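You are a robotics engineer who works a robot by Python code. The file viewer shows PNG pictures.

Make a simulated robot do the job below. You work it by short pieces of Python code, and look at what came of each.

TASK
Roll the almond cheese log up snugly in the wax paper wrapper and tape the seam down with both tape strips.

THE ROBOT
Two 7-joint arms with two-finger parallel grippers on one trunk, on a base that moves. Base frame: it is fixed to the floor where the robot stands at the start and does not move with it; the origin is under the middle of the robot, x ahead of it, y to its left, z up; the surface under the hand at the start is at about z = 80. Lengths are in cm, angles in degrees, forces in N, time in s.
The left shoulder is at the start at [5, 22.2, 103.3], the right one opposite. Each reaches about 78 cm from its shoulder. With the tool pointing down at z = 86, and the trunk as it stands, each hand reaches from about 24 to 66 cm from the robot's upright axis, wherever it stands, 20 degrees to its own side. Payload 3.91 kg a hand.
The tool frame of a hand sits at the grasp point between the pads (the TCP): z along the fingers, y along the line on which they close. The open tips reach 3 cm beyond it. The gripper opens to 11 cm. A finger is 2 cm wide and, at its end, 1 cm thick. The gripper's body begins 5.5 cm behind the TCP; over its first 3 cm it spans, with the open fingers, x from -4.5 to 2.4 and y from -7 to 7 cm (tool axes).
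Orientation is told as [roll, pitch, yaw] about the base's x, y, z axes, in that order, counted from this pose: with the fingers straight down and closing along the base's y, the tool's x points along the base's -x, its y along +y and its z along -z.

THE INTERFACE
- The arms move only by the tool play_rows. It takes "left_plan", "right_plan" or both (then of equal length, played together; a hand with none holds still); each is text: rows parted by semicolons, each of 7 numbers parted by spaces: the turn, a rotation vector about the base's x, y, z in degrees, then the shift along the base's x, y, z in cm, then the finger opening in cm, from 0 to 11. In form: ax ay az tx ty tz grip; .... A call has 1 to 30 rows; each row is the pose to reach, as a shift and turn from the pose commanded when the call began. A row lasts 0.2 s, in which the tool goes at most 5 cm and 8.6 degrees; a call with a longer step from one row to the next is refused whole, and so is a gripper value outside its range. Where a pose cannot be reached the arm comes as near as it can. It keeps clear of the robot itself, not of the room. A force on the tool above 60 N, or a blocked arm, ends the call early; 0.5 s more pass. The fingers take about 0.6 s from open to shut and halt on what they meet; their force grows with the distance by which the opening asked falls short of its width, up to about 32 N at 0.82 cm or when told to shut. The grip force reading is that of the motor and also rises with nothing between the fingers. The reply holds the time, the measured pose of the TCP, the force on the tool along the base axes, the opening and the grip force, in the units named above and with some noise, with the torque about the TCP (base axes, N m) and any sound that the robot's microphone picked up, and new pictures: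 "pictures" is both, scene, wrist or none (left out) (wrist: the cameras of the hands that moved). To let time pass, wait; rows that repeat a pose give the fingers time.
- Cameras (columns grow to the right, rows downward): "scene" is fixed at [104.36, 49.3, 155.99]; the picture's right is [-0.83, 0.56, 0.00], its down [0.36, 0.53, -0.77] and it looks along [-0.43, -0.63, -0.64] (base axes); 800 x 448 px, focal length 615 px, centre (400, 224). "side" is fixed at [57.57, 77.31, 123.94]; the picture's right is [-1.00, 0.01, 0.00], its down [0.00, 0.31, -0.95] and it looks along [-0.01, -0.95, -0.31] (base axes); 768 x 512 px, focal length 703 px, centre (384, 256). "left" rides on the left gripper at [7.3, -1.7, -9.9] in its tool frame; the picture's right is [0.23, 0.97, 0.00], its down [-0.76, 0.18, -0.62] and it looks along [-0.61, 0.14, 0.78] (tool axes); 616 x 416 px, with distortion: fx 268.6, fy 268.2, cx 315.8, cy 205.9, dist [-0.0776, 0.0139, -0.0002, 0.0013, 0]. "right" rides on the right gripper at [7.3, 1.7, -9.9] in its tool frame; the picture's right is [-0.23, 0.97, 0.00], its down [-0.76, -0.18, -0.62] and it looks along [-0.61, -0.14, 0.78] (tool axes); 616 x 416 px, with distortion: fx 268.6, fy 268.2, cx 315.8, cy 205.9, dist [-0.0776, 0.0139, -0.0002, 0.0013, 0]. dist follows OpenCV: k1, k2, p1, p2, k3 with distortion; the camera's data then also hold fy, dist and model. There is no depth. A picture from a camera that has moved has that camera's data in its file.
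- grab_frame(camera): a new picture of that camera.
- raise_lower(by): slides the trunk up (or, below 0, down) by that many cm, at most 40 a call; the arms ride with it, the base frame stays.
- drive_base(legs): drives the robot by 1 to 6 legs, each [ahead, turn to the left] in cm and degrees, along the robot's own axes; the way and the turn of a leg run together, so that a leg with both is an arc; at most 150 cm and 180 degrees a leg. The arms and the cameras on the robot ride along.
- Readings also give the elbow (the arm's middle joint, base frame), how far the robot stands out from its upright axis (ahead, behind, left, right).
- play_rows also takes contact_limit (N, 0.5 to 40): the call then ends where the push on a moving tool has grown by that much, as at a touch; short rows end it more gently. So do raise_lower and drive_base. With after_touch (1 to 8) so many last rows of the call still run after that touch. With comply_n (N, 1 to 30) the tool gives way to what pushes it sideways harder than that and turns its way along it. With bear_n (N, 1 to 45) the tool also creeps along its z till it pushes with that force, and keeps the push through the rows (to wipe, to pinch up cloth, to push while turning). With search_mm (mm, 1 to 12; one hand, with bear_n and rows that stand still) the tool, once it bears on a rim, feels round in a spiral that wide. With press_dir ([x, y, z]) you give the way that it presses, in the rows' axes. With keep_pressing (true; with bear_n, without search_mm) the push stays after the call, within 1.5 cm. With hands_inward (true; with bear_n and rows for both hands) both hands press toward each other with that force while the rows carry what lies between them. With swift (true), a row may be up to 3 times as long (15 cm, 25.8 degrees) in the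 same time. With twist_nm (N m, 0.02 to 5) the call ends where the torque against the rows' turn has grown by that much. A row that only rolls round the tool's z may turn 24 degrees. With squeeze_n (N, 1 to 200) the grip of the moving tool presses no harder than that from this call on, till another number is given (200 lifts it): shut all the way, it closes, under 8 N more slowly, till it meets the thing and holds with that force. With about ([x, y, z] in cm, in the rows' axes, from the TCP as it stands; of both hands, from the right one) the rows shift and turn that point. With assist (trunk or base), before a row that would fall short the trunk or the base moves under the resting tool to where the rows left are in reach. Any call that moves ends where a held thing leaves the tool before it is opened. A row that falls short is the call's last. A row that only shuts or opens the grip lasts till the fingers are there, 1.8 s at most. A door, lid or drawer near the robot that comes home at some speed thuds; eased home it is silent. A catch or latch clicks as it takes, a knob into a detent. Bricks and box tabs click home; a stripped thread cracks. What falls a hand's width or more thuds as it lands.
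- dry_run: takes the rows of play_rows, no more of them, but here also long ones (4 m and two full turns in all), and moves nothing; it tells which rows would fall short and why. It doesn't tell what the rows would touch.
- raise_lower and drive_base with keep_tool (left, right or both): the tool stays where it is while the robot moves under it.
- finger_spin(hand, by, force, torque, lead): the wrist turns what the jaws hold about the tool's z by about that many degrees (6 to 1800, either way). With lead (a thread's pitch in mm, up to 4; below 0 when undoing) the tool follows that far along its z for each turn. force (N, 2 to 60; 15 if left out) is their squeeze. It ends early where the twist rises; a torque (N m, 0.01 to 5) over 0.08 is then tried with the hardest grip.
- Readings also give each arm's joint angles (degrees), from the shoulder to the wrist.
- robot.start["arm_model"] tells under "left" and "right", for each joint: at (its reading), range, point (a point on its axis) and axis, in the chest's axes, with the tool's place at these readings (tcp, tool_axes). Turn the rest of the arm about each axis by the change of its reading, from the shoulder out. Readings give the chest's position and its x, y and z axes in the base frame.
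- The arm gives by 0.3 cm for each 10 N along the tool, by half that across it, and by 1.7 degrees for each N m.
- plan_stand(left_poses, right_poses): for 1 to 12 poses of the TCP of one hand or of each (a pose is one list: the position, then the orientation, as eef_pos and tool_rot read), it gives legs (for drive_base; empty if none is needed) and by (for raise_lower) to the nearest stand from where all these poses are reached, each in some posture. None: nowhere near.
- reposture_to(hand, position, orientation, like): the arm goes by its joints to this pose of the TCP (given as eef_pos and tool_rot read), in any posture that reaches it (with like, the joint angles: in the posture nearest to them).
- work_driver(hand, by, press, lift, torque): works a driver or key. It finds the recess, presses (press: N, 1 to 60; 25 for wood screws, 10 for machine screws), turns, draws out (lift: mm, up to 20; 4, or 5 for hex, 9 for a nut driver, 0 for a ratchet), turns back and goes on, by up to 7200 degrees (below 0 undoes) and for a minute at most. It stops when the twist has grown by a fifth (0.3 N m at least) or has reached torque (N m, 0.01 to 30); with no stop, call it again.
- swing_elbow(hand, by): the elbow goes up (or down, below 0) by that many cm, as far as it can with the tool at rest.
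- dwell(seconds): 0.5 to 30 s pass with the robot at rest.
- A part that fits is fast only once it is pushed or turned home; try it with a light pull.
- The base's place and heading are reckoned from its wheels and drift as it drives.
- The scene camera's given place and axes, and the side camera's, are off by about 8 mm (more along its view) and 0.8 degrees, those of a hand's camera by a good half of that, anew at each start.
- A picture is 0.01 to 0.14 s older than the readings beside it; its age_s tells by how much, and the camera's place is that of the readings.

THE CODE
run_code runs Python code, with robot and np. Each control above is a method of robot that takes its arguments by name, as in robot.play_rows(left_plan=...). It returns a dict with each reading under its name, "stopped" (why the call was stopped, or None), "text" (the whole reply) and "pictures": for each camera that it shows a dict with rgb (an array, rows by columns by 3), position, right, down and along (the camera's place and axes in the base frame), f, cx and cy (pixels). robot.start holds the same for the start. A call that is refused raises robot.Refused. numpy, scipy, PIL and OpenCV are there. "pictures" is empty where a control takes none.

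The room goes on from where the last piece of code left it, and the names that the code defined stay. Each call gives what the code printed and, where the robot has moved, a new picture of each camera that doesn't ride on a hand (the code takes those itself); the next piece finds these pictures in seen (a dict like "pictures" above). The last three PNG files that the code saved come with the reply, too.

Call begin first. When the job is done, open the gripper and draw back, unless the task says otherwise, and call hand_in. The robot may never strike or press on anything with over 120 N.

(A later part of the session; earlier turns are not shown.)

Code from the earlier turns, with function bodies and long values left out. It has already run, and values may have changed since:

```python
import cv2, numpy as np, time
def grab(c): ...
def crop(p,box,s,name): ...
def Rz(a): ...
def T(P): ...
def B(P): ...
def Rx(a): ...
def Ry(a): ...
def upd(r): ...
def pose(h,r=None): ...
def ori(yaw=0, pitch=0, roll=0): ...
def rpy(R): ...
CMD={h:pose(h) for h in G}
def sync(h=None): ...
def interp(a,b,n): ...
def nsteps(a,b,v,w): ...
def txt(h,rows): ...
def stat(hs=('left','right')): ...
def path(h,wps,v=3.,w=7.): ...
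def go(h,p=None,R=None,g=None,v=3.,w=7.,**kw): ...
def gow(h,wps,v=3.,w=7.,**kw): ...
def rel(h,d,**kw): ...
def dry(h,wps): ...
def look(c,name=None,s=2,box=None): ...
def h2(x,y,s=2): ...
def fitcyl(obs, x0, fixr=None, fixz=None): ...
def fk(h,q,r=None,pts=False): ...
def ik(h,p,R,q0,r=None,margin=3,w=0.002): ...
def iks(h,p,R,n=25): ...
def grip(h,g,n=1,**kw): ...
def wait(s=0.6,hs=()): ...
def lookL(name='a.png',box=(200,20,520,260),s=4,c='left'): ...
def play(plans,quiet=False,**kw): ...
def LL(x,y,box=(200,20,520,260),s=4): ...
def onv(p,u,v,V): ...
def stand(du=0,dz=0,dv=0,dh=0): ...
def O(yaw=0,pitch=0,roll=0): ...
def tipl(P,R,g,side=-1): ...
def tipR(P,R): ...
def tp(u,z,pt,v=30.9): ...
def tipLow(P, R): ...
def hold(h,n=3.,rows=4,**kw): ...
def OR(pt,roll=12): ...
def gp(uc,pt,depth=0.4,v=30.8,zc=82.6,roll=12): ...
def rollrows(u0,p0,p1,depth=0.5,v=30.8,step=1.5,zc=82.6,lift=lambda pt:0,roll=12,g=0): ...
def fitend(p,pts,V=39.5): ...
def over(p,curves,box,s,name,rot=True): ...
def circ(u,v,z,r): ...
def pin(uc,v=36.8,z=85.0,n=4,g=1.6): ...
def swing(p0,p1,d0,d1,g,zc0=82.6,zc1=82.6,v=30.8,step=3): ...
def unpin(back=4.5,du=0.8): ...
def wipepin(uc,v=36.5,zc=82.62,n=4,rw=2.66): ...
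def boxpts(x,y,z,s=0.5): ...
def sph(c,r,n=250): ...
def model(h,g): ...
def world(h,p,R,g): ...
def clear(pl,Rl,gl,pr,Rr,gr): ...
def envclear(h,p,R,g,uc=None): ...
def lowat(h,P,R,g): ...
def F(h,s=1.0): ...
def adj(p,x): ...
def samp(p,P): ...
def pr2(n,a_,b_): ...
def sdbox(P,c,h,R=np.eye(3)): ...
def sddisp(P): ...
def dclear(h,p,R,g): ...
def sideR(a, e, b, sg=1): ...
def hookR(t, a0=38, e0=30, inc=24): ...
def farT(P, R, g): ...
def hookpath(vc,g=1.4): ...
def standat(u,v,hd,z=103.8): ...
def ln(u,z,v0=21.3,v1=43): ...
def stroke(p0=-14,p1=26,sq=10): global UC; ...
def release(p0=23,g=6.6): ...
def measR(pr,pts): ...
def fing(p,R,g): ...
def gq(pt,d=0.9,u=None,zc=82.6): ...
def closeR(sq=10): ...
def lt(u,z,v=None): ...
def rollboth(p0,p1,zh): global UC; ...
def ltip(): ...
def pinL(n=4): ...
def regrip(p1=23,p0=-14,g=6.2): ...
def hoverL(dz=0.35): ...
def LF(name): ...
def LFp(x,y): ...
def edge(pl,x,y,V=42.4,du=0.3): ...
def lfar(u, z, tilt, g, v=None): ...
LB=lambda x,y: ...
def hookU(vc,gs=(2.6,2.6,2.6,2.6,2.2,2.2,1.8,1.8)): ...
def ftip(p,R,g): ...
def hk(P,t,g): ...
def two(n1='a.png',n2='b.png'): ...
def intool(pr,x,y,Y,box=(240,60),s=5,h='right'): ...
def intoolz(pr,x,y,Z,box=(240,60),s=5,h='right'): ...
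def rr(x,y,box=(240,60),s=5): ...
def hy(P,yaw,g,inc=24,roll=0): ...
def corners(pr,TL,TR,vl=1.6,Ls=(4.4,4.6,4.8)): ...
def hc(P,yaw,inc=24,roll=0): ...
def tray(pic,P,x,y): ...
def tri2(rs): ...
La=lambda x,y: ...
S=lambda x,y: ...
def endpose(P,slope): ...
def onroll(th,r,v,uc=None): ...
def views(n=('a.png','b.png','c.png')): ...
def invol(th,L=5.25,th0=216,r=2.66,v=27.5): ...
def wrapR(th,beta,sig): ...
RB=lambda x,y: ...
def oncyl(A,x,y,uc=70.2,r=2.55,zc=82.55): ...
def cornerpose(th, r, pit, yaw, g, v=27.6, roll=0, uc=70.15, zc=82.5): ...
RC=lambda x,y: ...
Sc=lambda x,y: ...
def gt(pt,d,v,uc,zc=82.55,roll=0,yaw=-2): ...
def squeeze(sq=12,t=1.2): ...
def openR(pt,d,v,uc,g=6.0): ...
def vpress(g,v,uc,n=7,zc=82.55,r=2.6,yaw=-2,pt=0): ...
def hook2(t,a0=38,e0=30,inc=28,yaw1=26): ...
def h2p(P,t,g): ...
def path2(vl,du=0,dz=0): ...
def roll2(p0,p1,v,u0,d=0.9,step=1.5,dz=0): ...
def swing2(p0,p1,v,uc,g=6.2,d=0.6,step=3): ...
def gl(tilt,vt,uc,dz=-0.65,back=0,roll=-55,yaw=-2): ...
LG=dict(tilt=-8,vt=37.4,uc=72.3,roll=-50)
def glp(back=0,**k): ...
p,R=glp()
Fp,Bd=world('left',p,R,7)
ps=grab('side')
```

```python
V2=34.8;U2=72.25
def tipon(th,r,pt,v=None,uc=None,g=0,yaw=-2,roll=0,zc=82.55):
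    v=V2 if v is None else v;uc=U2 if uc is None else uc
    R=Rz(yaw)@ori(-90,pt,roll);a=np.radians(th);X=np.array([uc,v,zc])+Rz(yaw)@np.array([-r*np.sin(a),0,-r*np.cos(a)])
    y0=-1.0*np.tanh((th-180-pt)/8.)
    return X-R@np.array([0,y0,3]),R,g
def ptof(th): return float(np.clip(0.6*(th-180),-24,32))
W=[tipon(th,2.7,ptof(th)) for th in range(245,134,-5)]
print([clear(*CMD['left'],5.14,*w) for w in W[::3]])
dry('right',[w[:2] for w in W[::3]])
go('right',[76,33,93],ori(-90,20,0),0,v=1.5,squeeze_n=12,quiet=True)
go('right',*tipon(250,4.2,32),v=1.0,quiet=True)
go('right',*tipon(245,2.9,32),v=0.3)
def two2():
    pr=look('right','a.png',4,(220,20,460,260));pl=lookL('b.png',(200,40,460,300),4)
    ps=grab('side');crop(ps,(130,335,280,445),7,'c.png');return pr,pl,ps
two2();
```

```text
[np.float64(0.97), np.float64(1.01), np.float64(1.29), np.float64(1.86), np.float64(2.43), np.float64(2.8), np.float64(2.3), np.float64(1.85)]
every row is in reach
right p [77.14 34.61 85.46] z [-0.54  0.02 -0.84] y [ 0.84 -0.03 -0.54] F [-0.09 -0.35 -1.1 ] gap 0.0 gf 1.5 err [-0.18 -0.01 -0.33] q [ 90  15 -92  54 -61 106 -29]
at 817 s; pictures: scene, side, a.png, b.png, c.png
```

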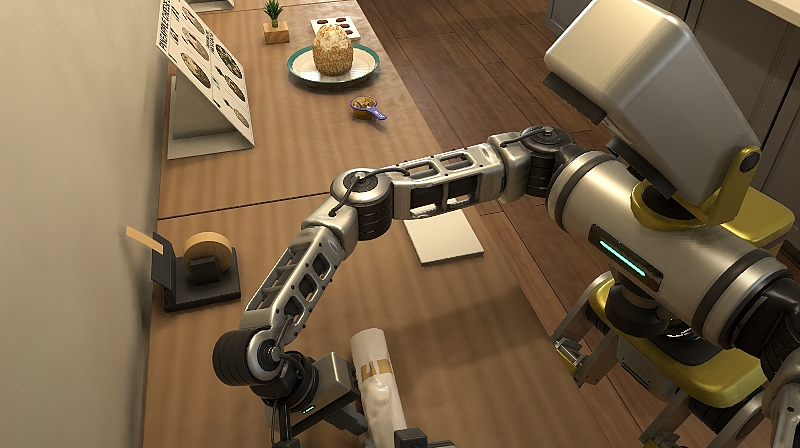

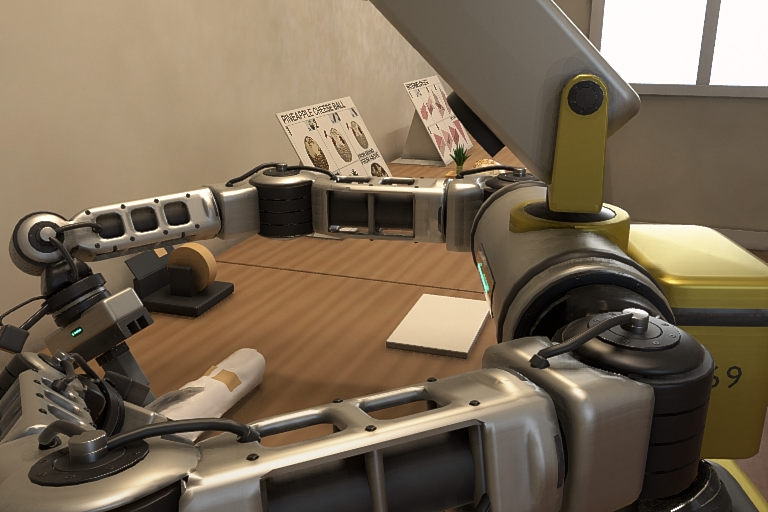

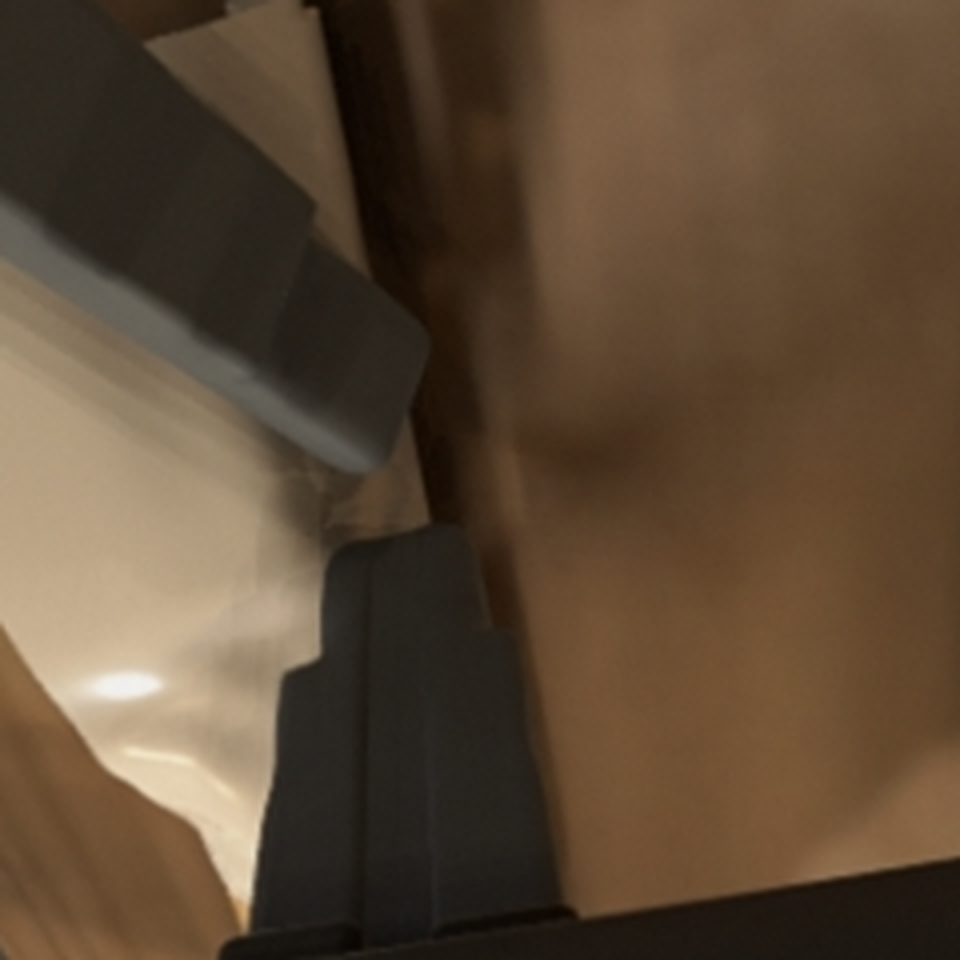

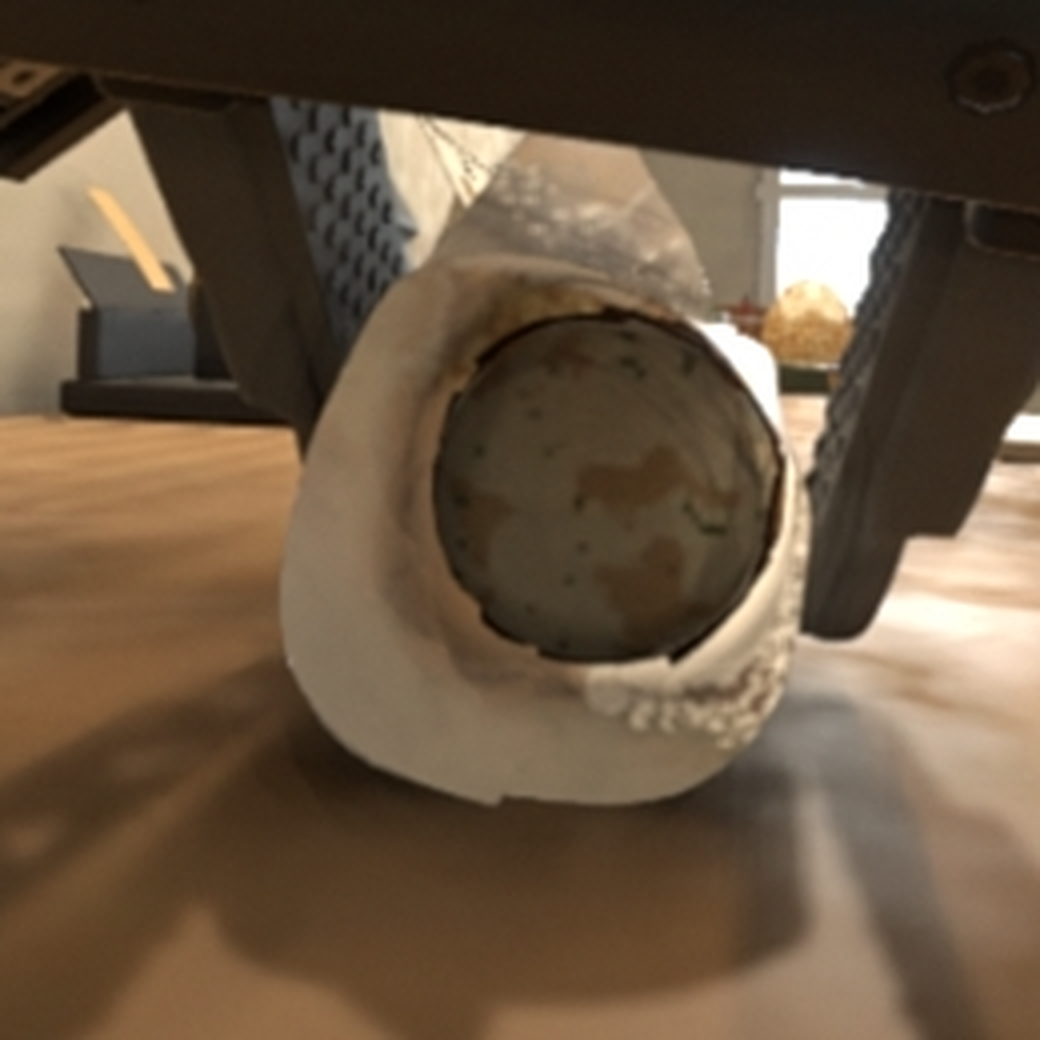

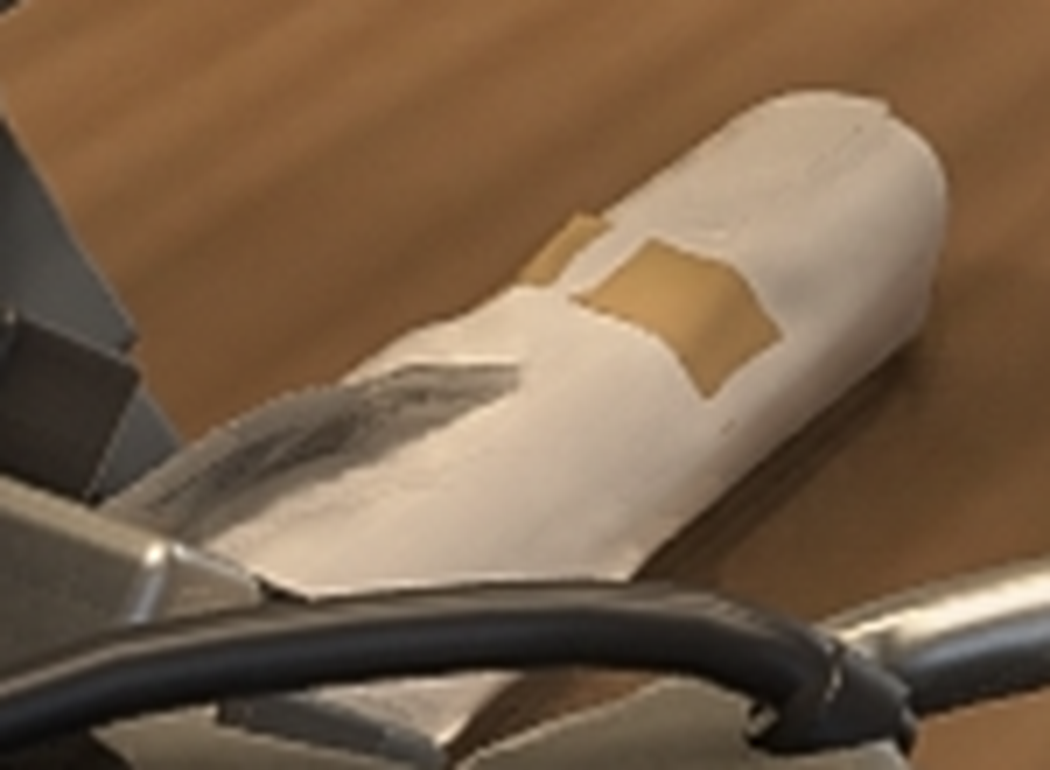

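```python
def wipe(ths,r,off=np.zeros(3),v=None,pf=None,show=True):
    pf=pf or ptof
    rows=[]
    for th in ths:
        p,R,g=tipon(th,r(th) if callable(r) else r,pf(th),v);rows.append((p+off,R,g))
    rr=play({'right':rows},quiet=True);rr=wait(0.5)
    p,R=pose('right');e=p-(rows[-1][0]-off);a=np.radians(ths[-1]);n=np.array([-np.sin(a),0,-np.cos(a)]);f=T(rr['right_wrist_force'])
    print(ths[-1],'err',e.round(2),'rad',round(e@n,2),'F',f,'Fn',round(f@n,1),'FL',T(rr['left_wrist_force']))
    return e
off=np.array([0.1,0,0.2])
for a,b in [(245,225),(225,205),(205,185),(185,170)]:
    wipe(list(np.arange(a,b-0.1,-2.5)),2.68,off)
two2();
```

```text
225.0 err [-0.1  -0.15  0.06] rad -0.03 F [ 0.34  0.23 -0.3 ] Fn 0.0 FL [-0.32 -0.   -0.8 ]
205.0 err [ 0.09  0.02 -0.08] rad -0.03 F [ 0.02  0.54 -0.8 ] Fn -0.7 FL [ 0.03  0.22 -0.9 ]
185.0 err [ 0.04 -0.05 -0.04] rad -0.04 F [ 0.69  0.45 -0.5 ] Fn -0.4 FL [0.02 0.54 0.8 ]
170.0 err [0.03 0.02 0.07] rad 0.06 F [-0.2   0.57  0.2 ] Fn 0.2 FL [ 0.39 -0.5   0.  ]
at 828 s; pictures: scene, side, a.png, b.png, c.png
```

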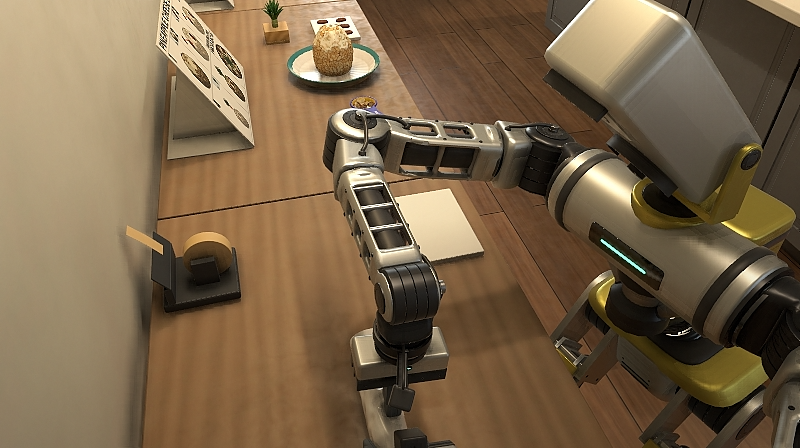

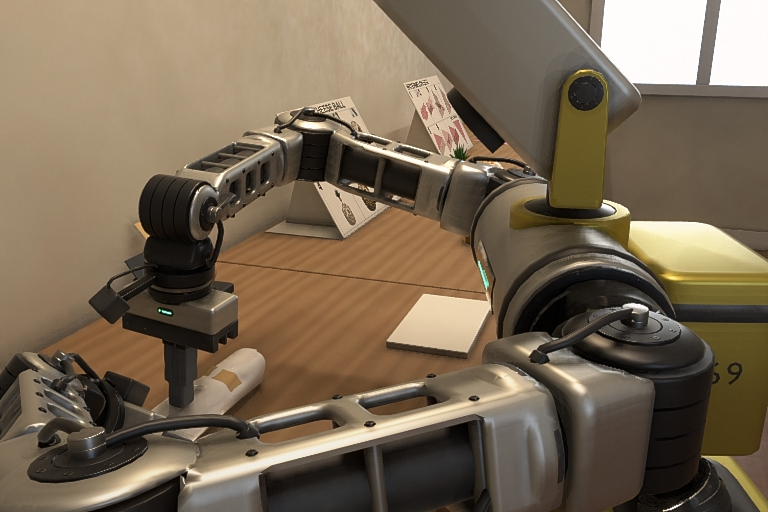

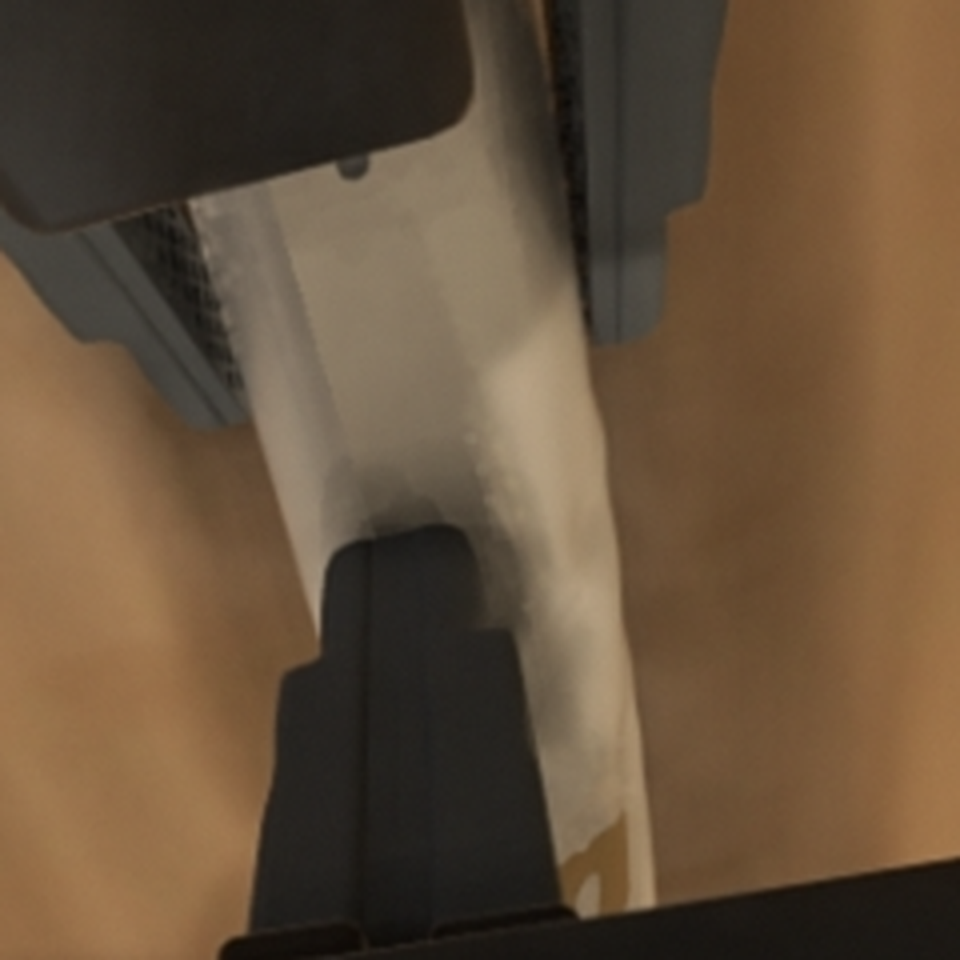

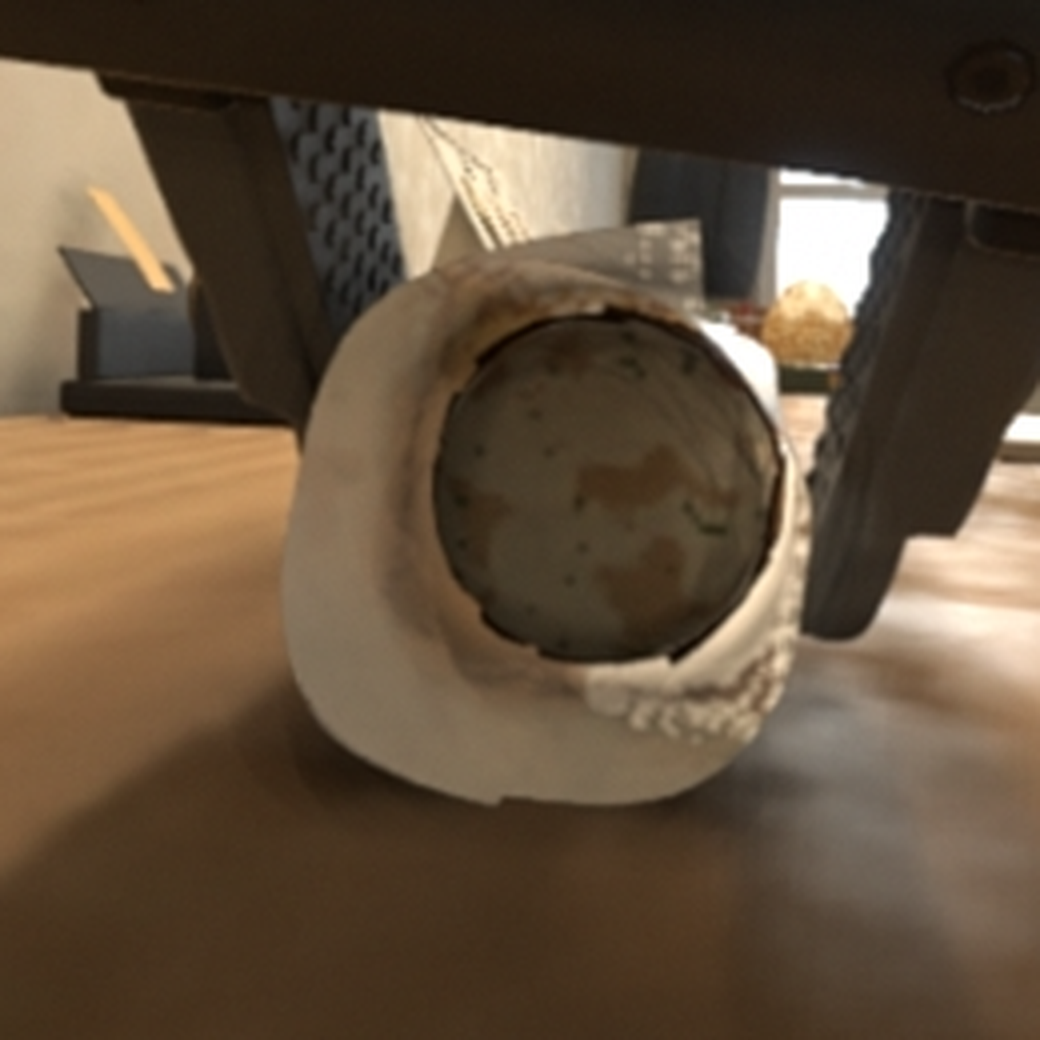

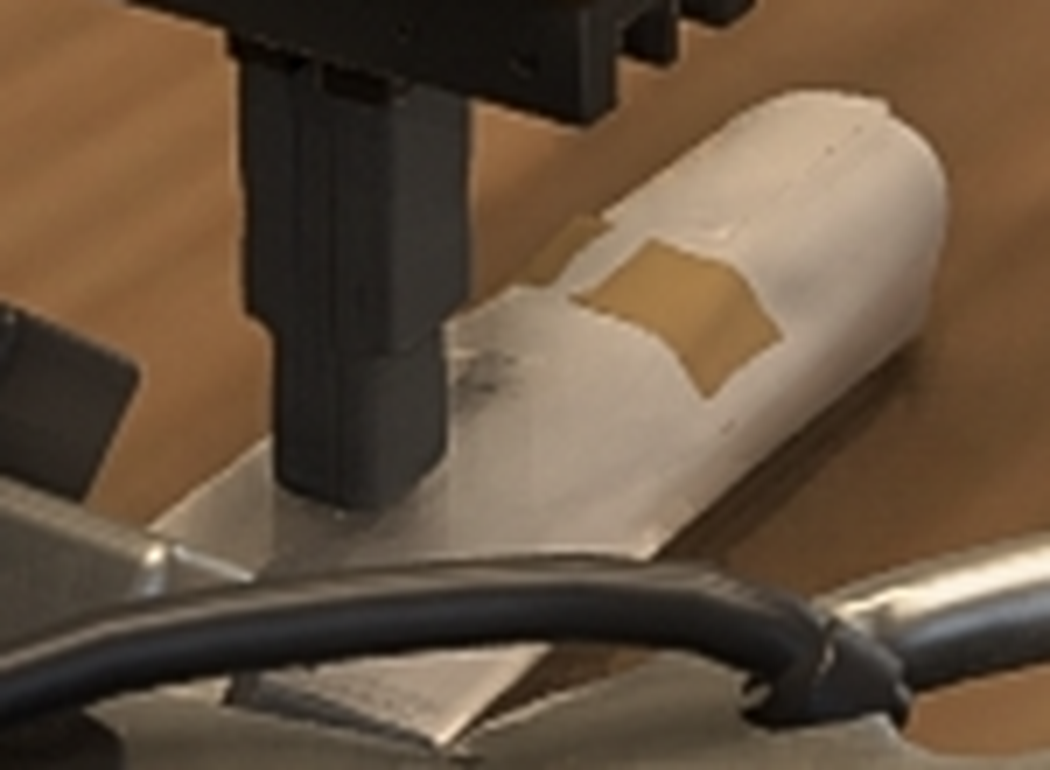

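```python
wipe([165,160,155,150],2.62,off)
def fullwipe(v,r=2.56,th0=243,th1=150,uc=None):
    gow('right',[(CMD['right'][0]+[0,0,2.0],None,0)],v=0.5,quiet=True)
    gow('right',[tipon(200,5.0,ptof(200),v),tipon(th0,4.2,ptof(th0),v)],v=1.0,quiet=True)
    p,R,g=tipon(th0,r+0.15,ptof(th0),v);go('right',p+off,R,g,v=0.3,quiet=True)
    ths=np.linspace(th0,th1,5)
    for a,b in zip(ths[:-1],ths[1:]): wipe(list(np.linspace(a,b,9)[1:]),r,off,v)
fullwipe(34.8)
two2();
```

```text
150 err [-0.12 -0.02  0.06] rad 0.11 F [ 0.09  0.35 -1.1 ] Fn -1.0 FL [ 0.87  0.84 -0.1 ]
219.75 err [ 0.15 -0.05 -0.02] rad 0.08 F [-0.28 -0.42 -0.9 ] Fn -0.9 FL [-0.9  -1.06  0.5 ]
196.5 err [ 0.06 -0.17 -0.08] rad -0.06 F [0.25 0.19 0.2 ] Fn 0.3 FL [-0.59  1.07  0.8 ]
173.25 err [-0.03 -0.08 -0.02] rad -0.02 F [-0.73  0.27  1.5 ] Fn 1.6 FL [-0.71  1.13  1.  ]
150.0 err [ 0.11 -0.08  0.11] rad 0.04 F [ 0.2  -0.57  0.6 ] Fn 0.4 FL [-0.12 -0.25  0.6 ]
at 844 s; pictures: scene, side, a.png, b.png, c.png
```

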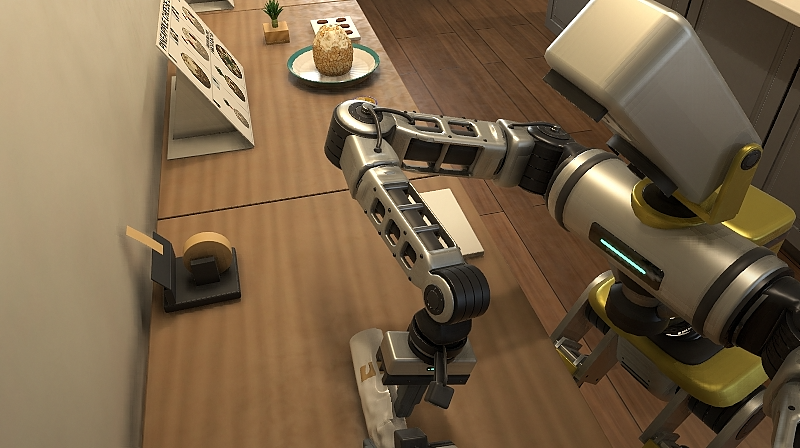

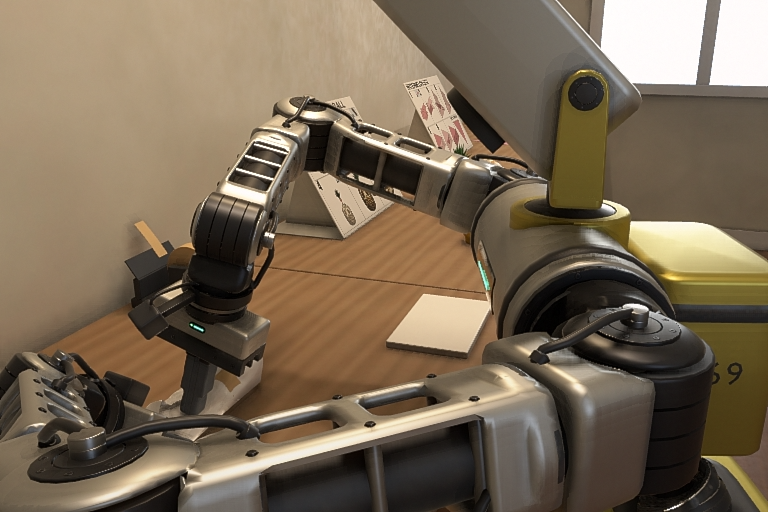

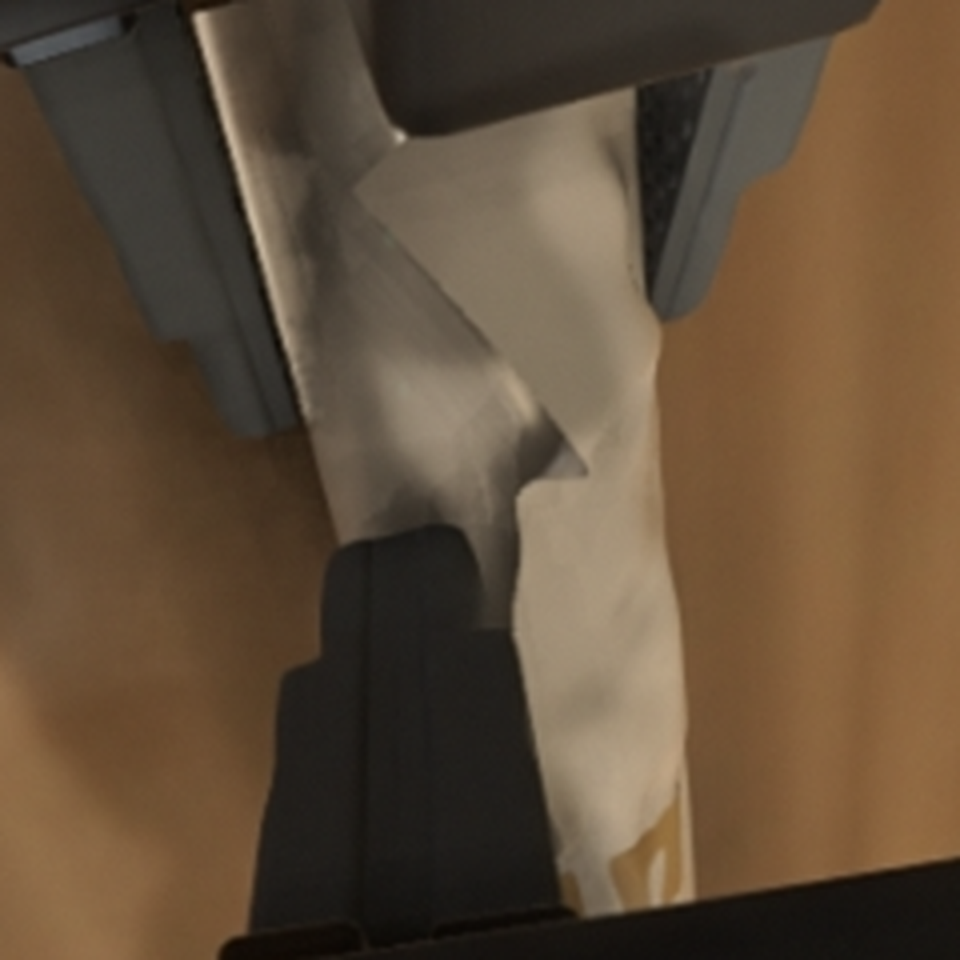

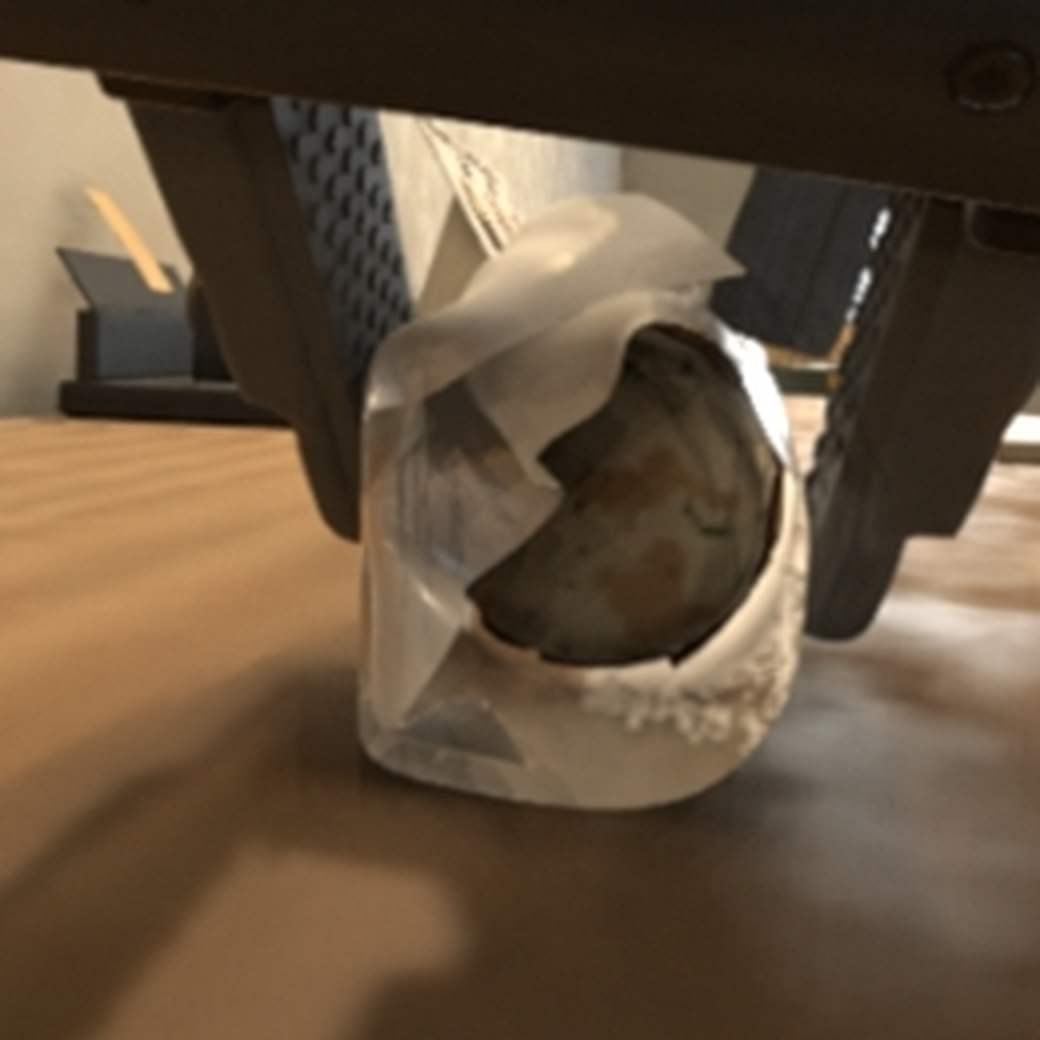

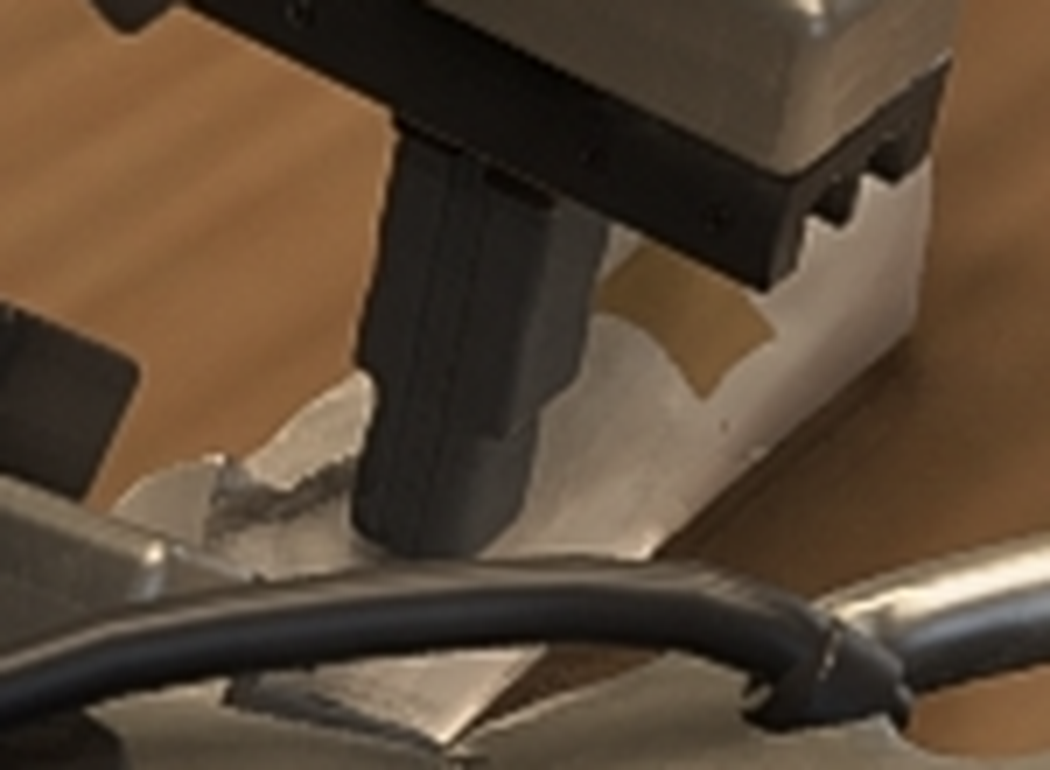

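```python
p0=CMD['right'][0].copy()
go('right',p0+[-1.5,0,1.0],v=0.3,quiet=True)
go('right',[67.5,30.5,92],ori(-90,-15,10),6,v=1.0,quiet=True)
pr=look('right','a.png',4,(200,0,460,230));pl=lookL('b.png',(200,40,460,300),4)
ps=grab('side');crop(ps,(130,335,280,445),7,'c.png');stat()
```

```text
left p [72.15 39.59 83.7 ] z [ 0.06 -0.76 -0.64] y [ 0.99 -0.04  0.14] F [-0.39 -1.3   0.2 ] gap 5.14 gf 8.3 err [-0.05 -0.11 -0.17] q [  90   30 -102   90  -44   47  104]
right p [67.39 30.45 91.85] z [ 0.25  0.17 -0.95] y [0.97 0.   0.25] F [-0.13  0.06 -0.4 ] gap 5.99 gf 0.0 err [-0.11 -0.05 -0.15] q [110  39 -95 126 -89  81  12]
at 848 s; pictures: scene, side, a.png, b.png, c.png
```

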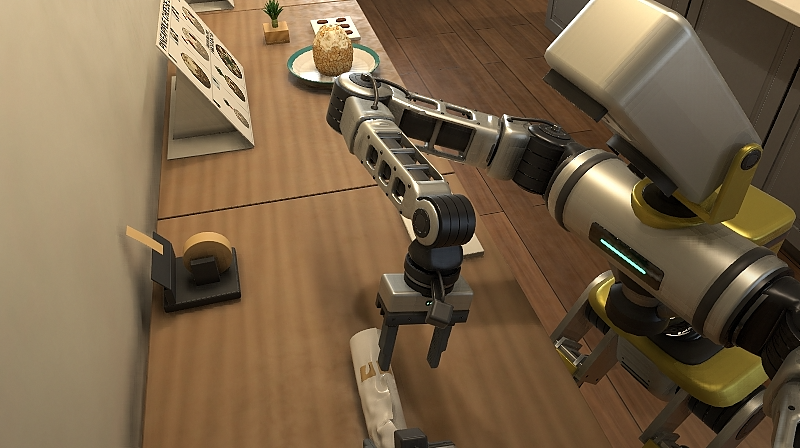

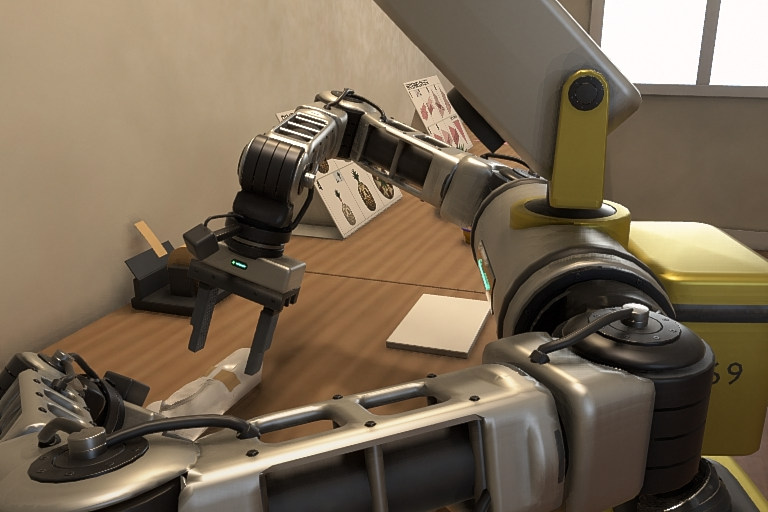

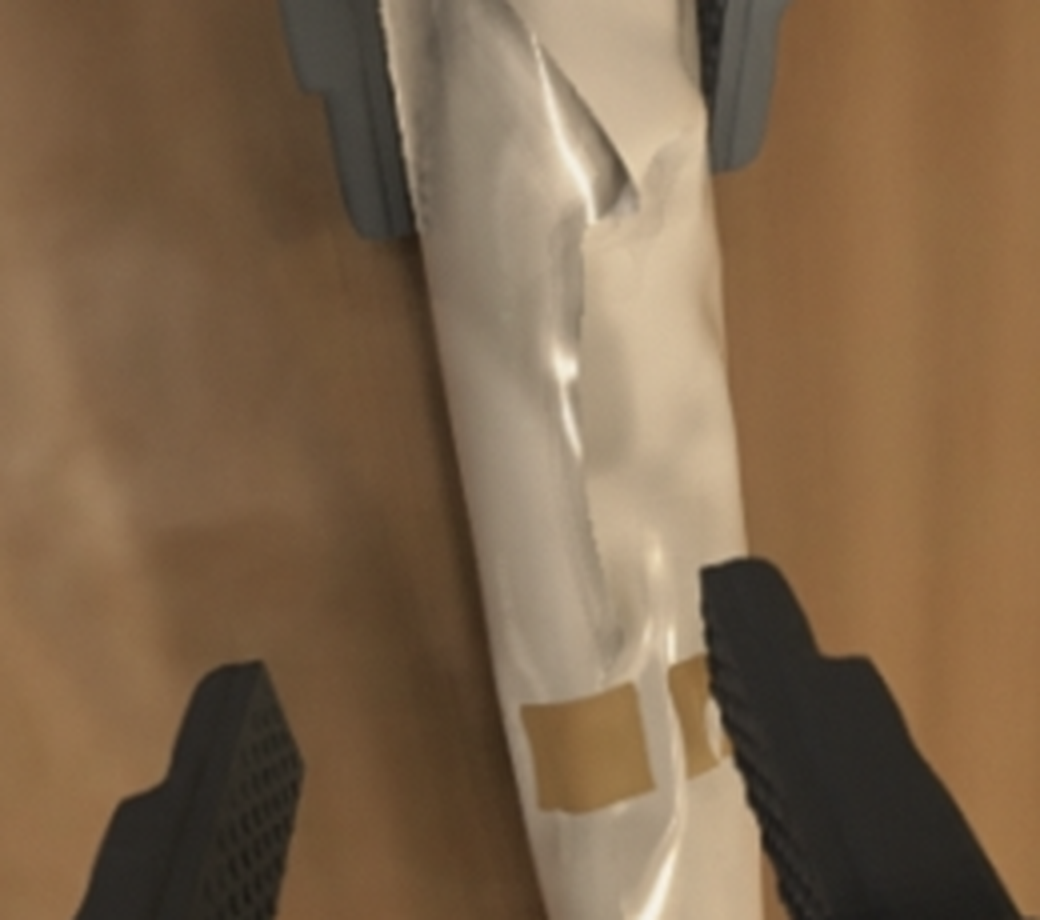

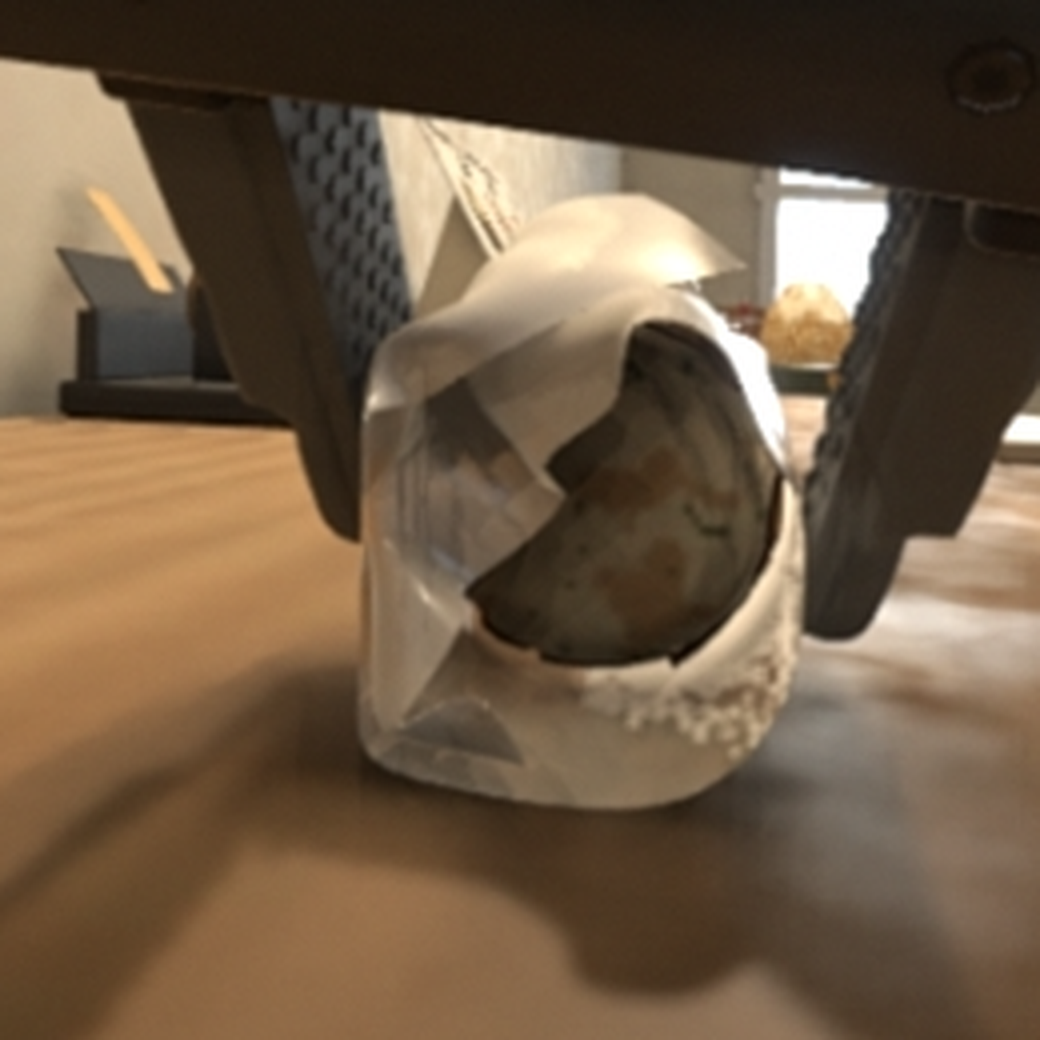

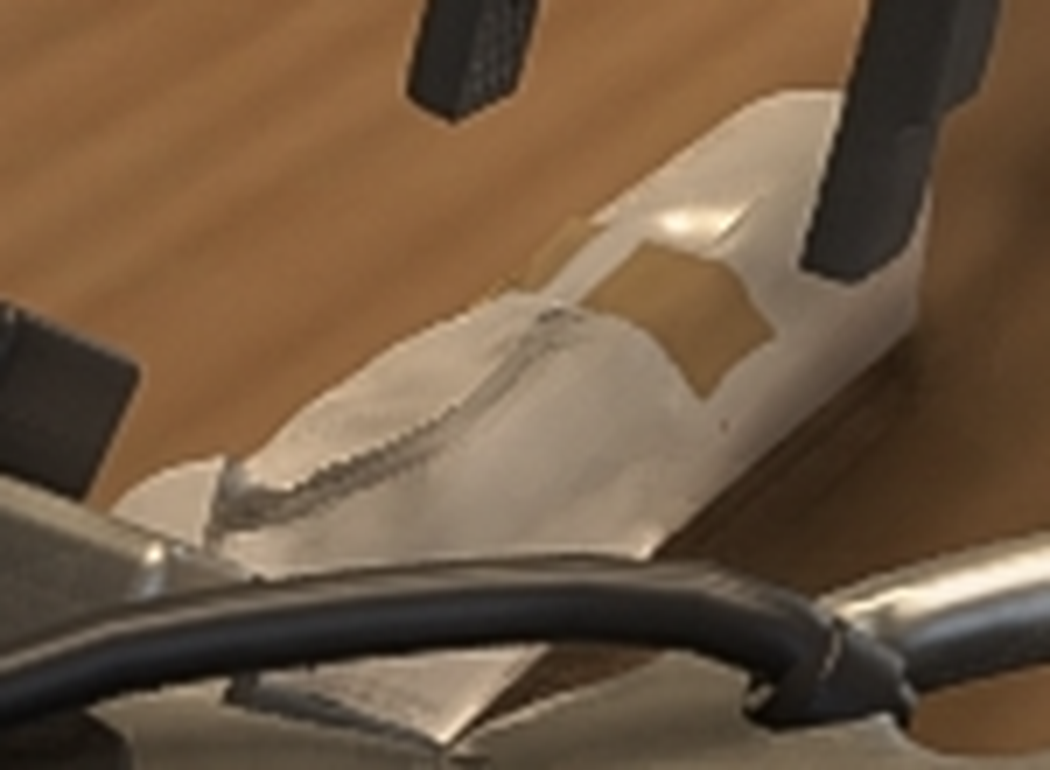

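```python
play({'left':[(*glp(0),g) for g in (5.5,5.9,6.5,7.2,7.2)]},quiet=True);wait(1.0)
pl=lookL('c.png',(200,40,460,300),3)
gow('left',[(*glp(6),7.2)],v=0.6,quiet=True)
go('right',[68.5,35,93],ori(-90,-12,10),6,v=1.0,quiet=True)
pr=look('right','a.png',4,(200,0,460,230));pl=lookL('b.png',(240,20,440,220),5)
```

```text
at 854 s; pictures: scene, side, c.png, a.png, b.png
```

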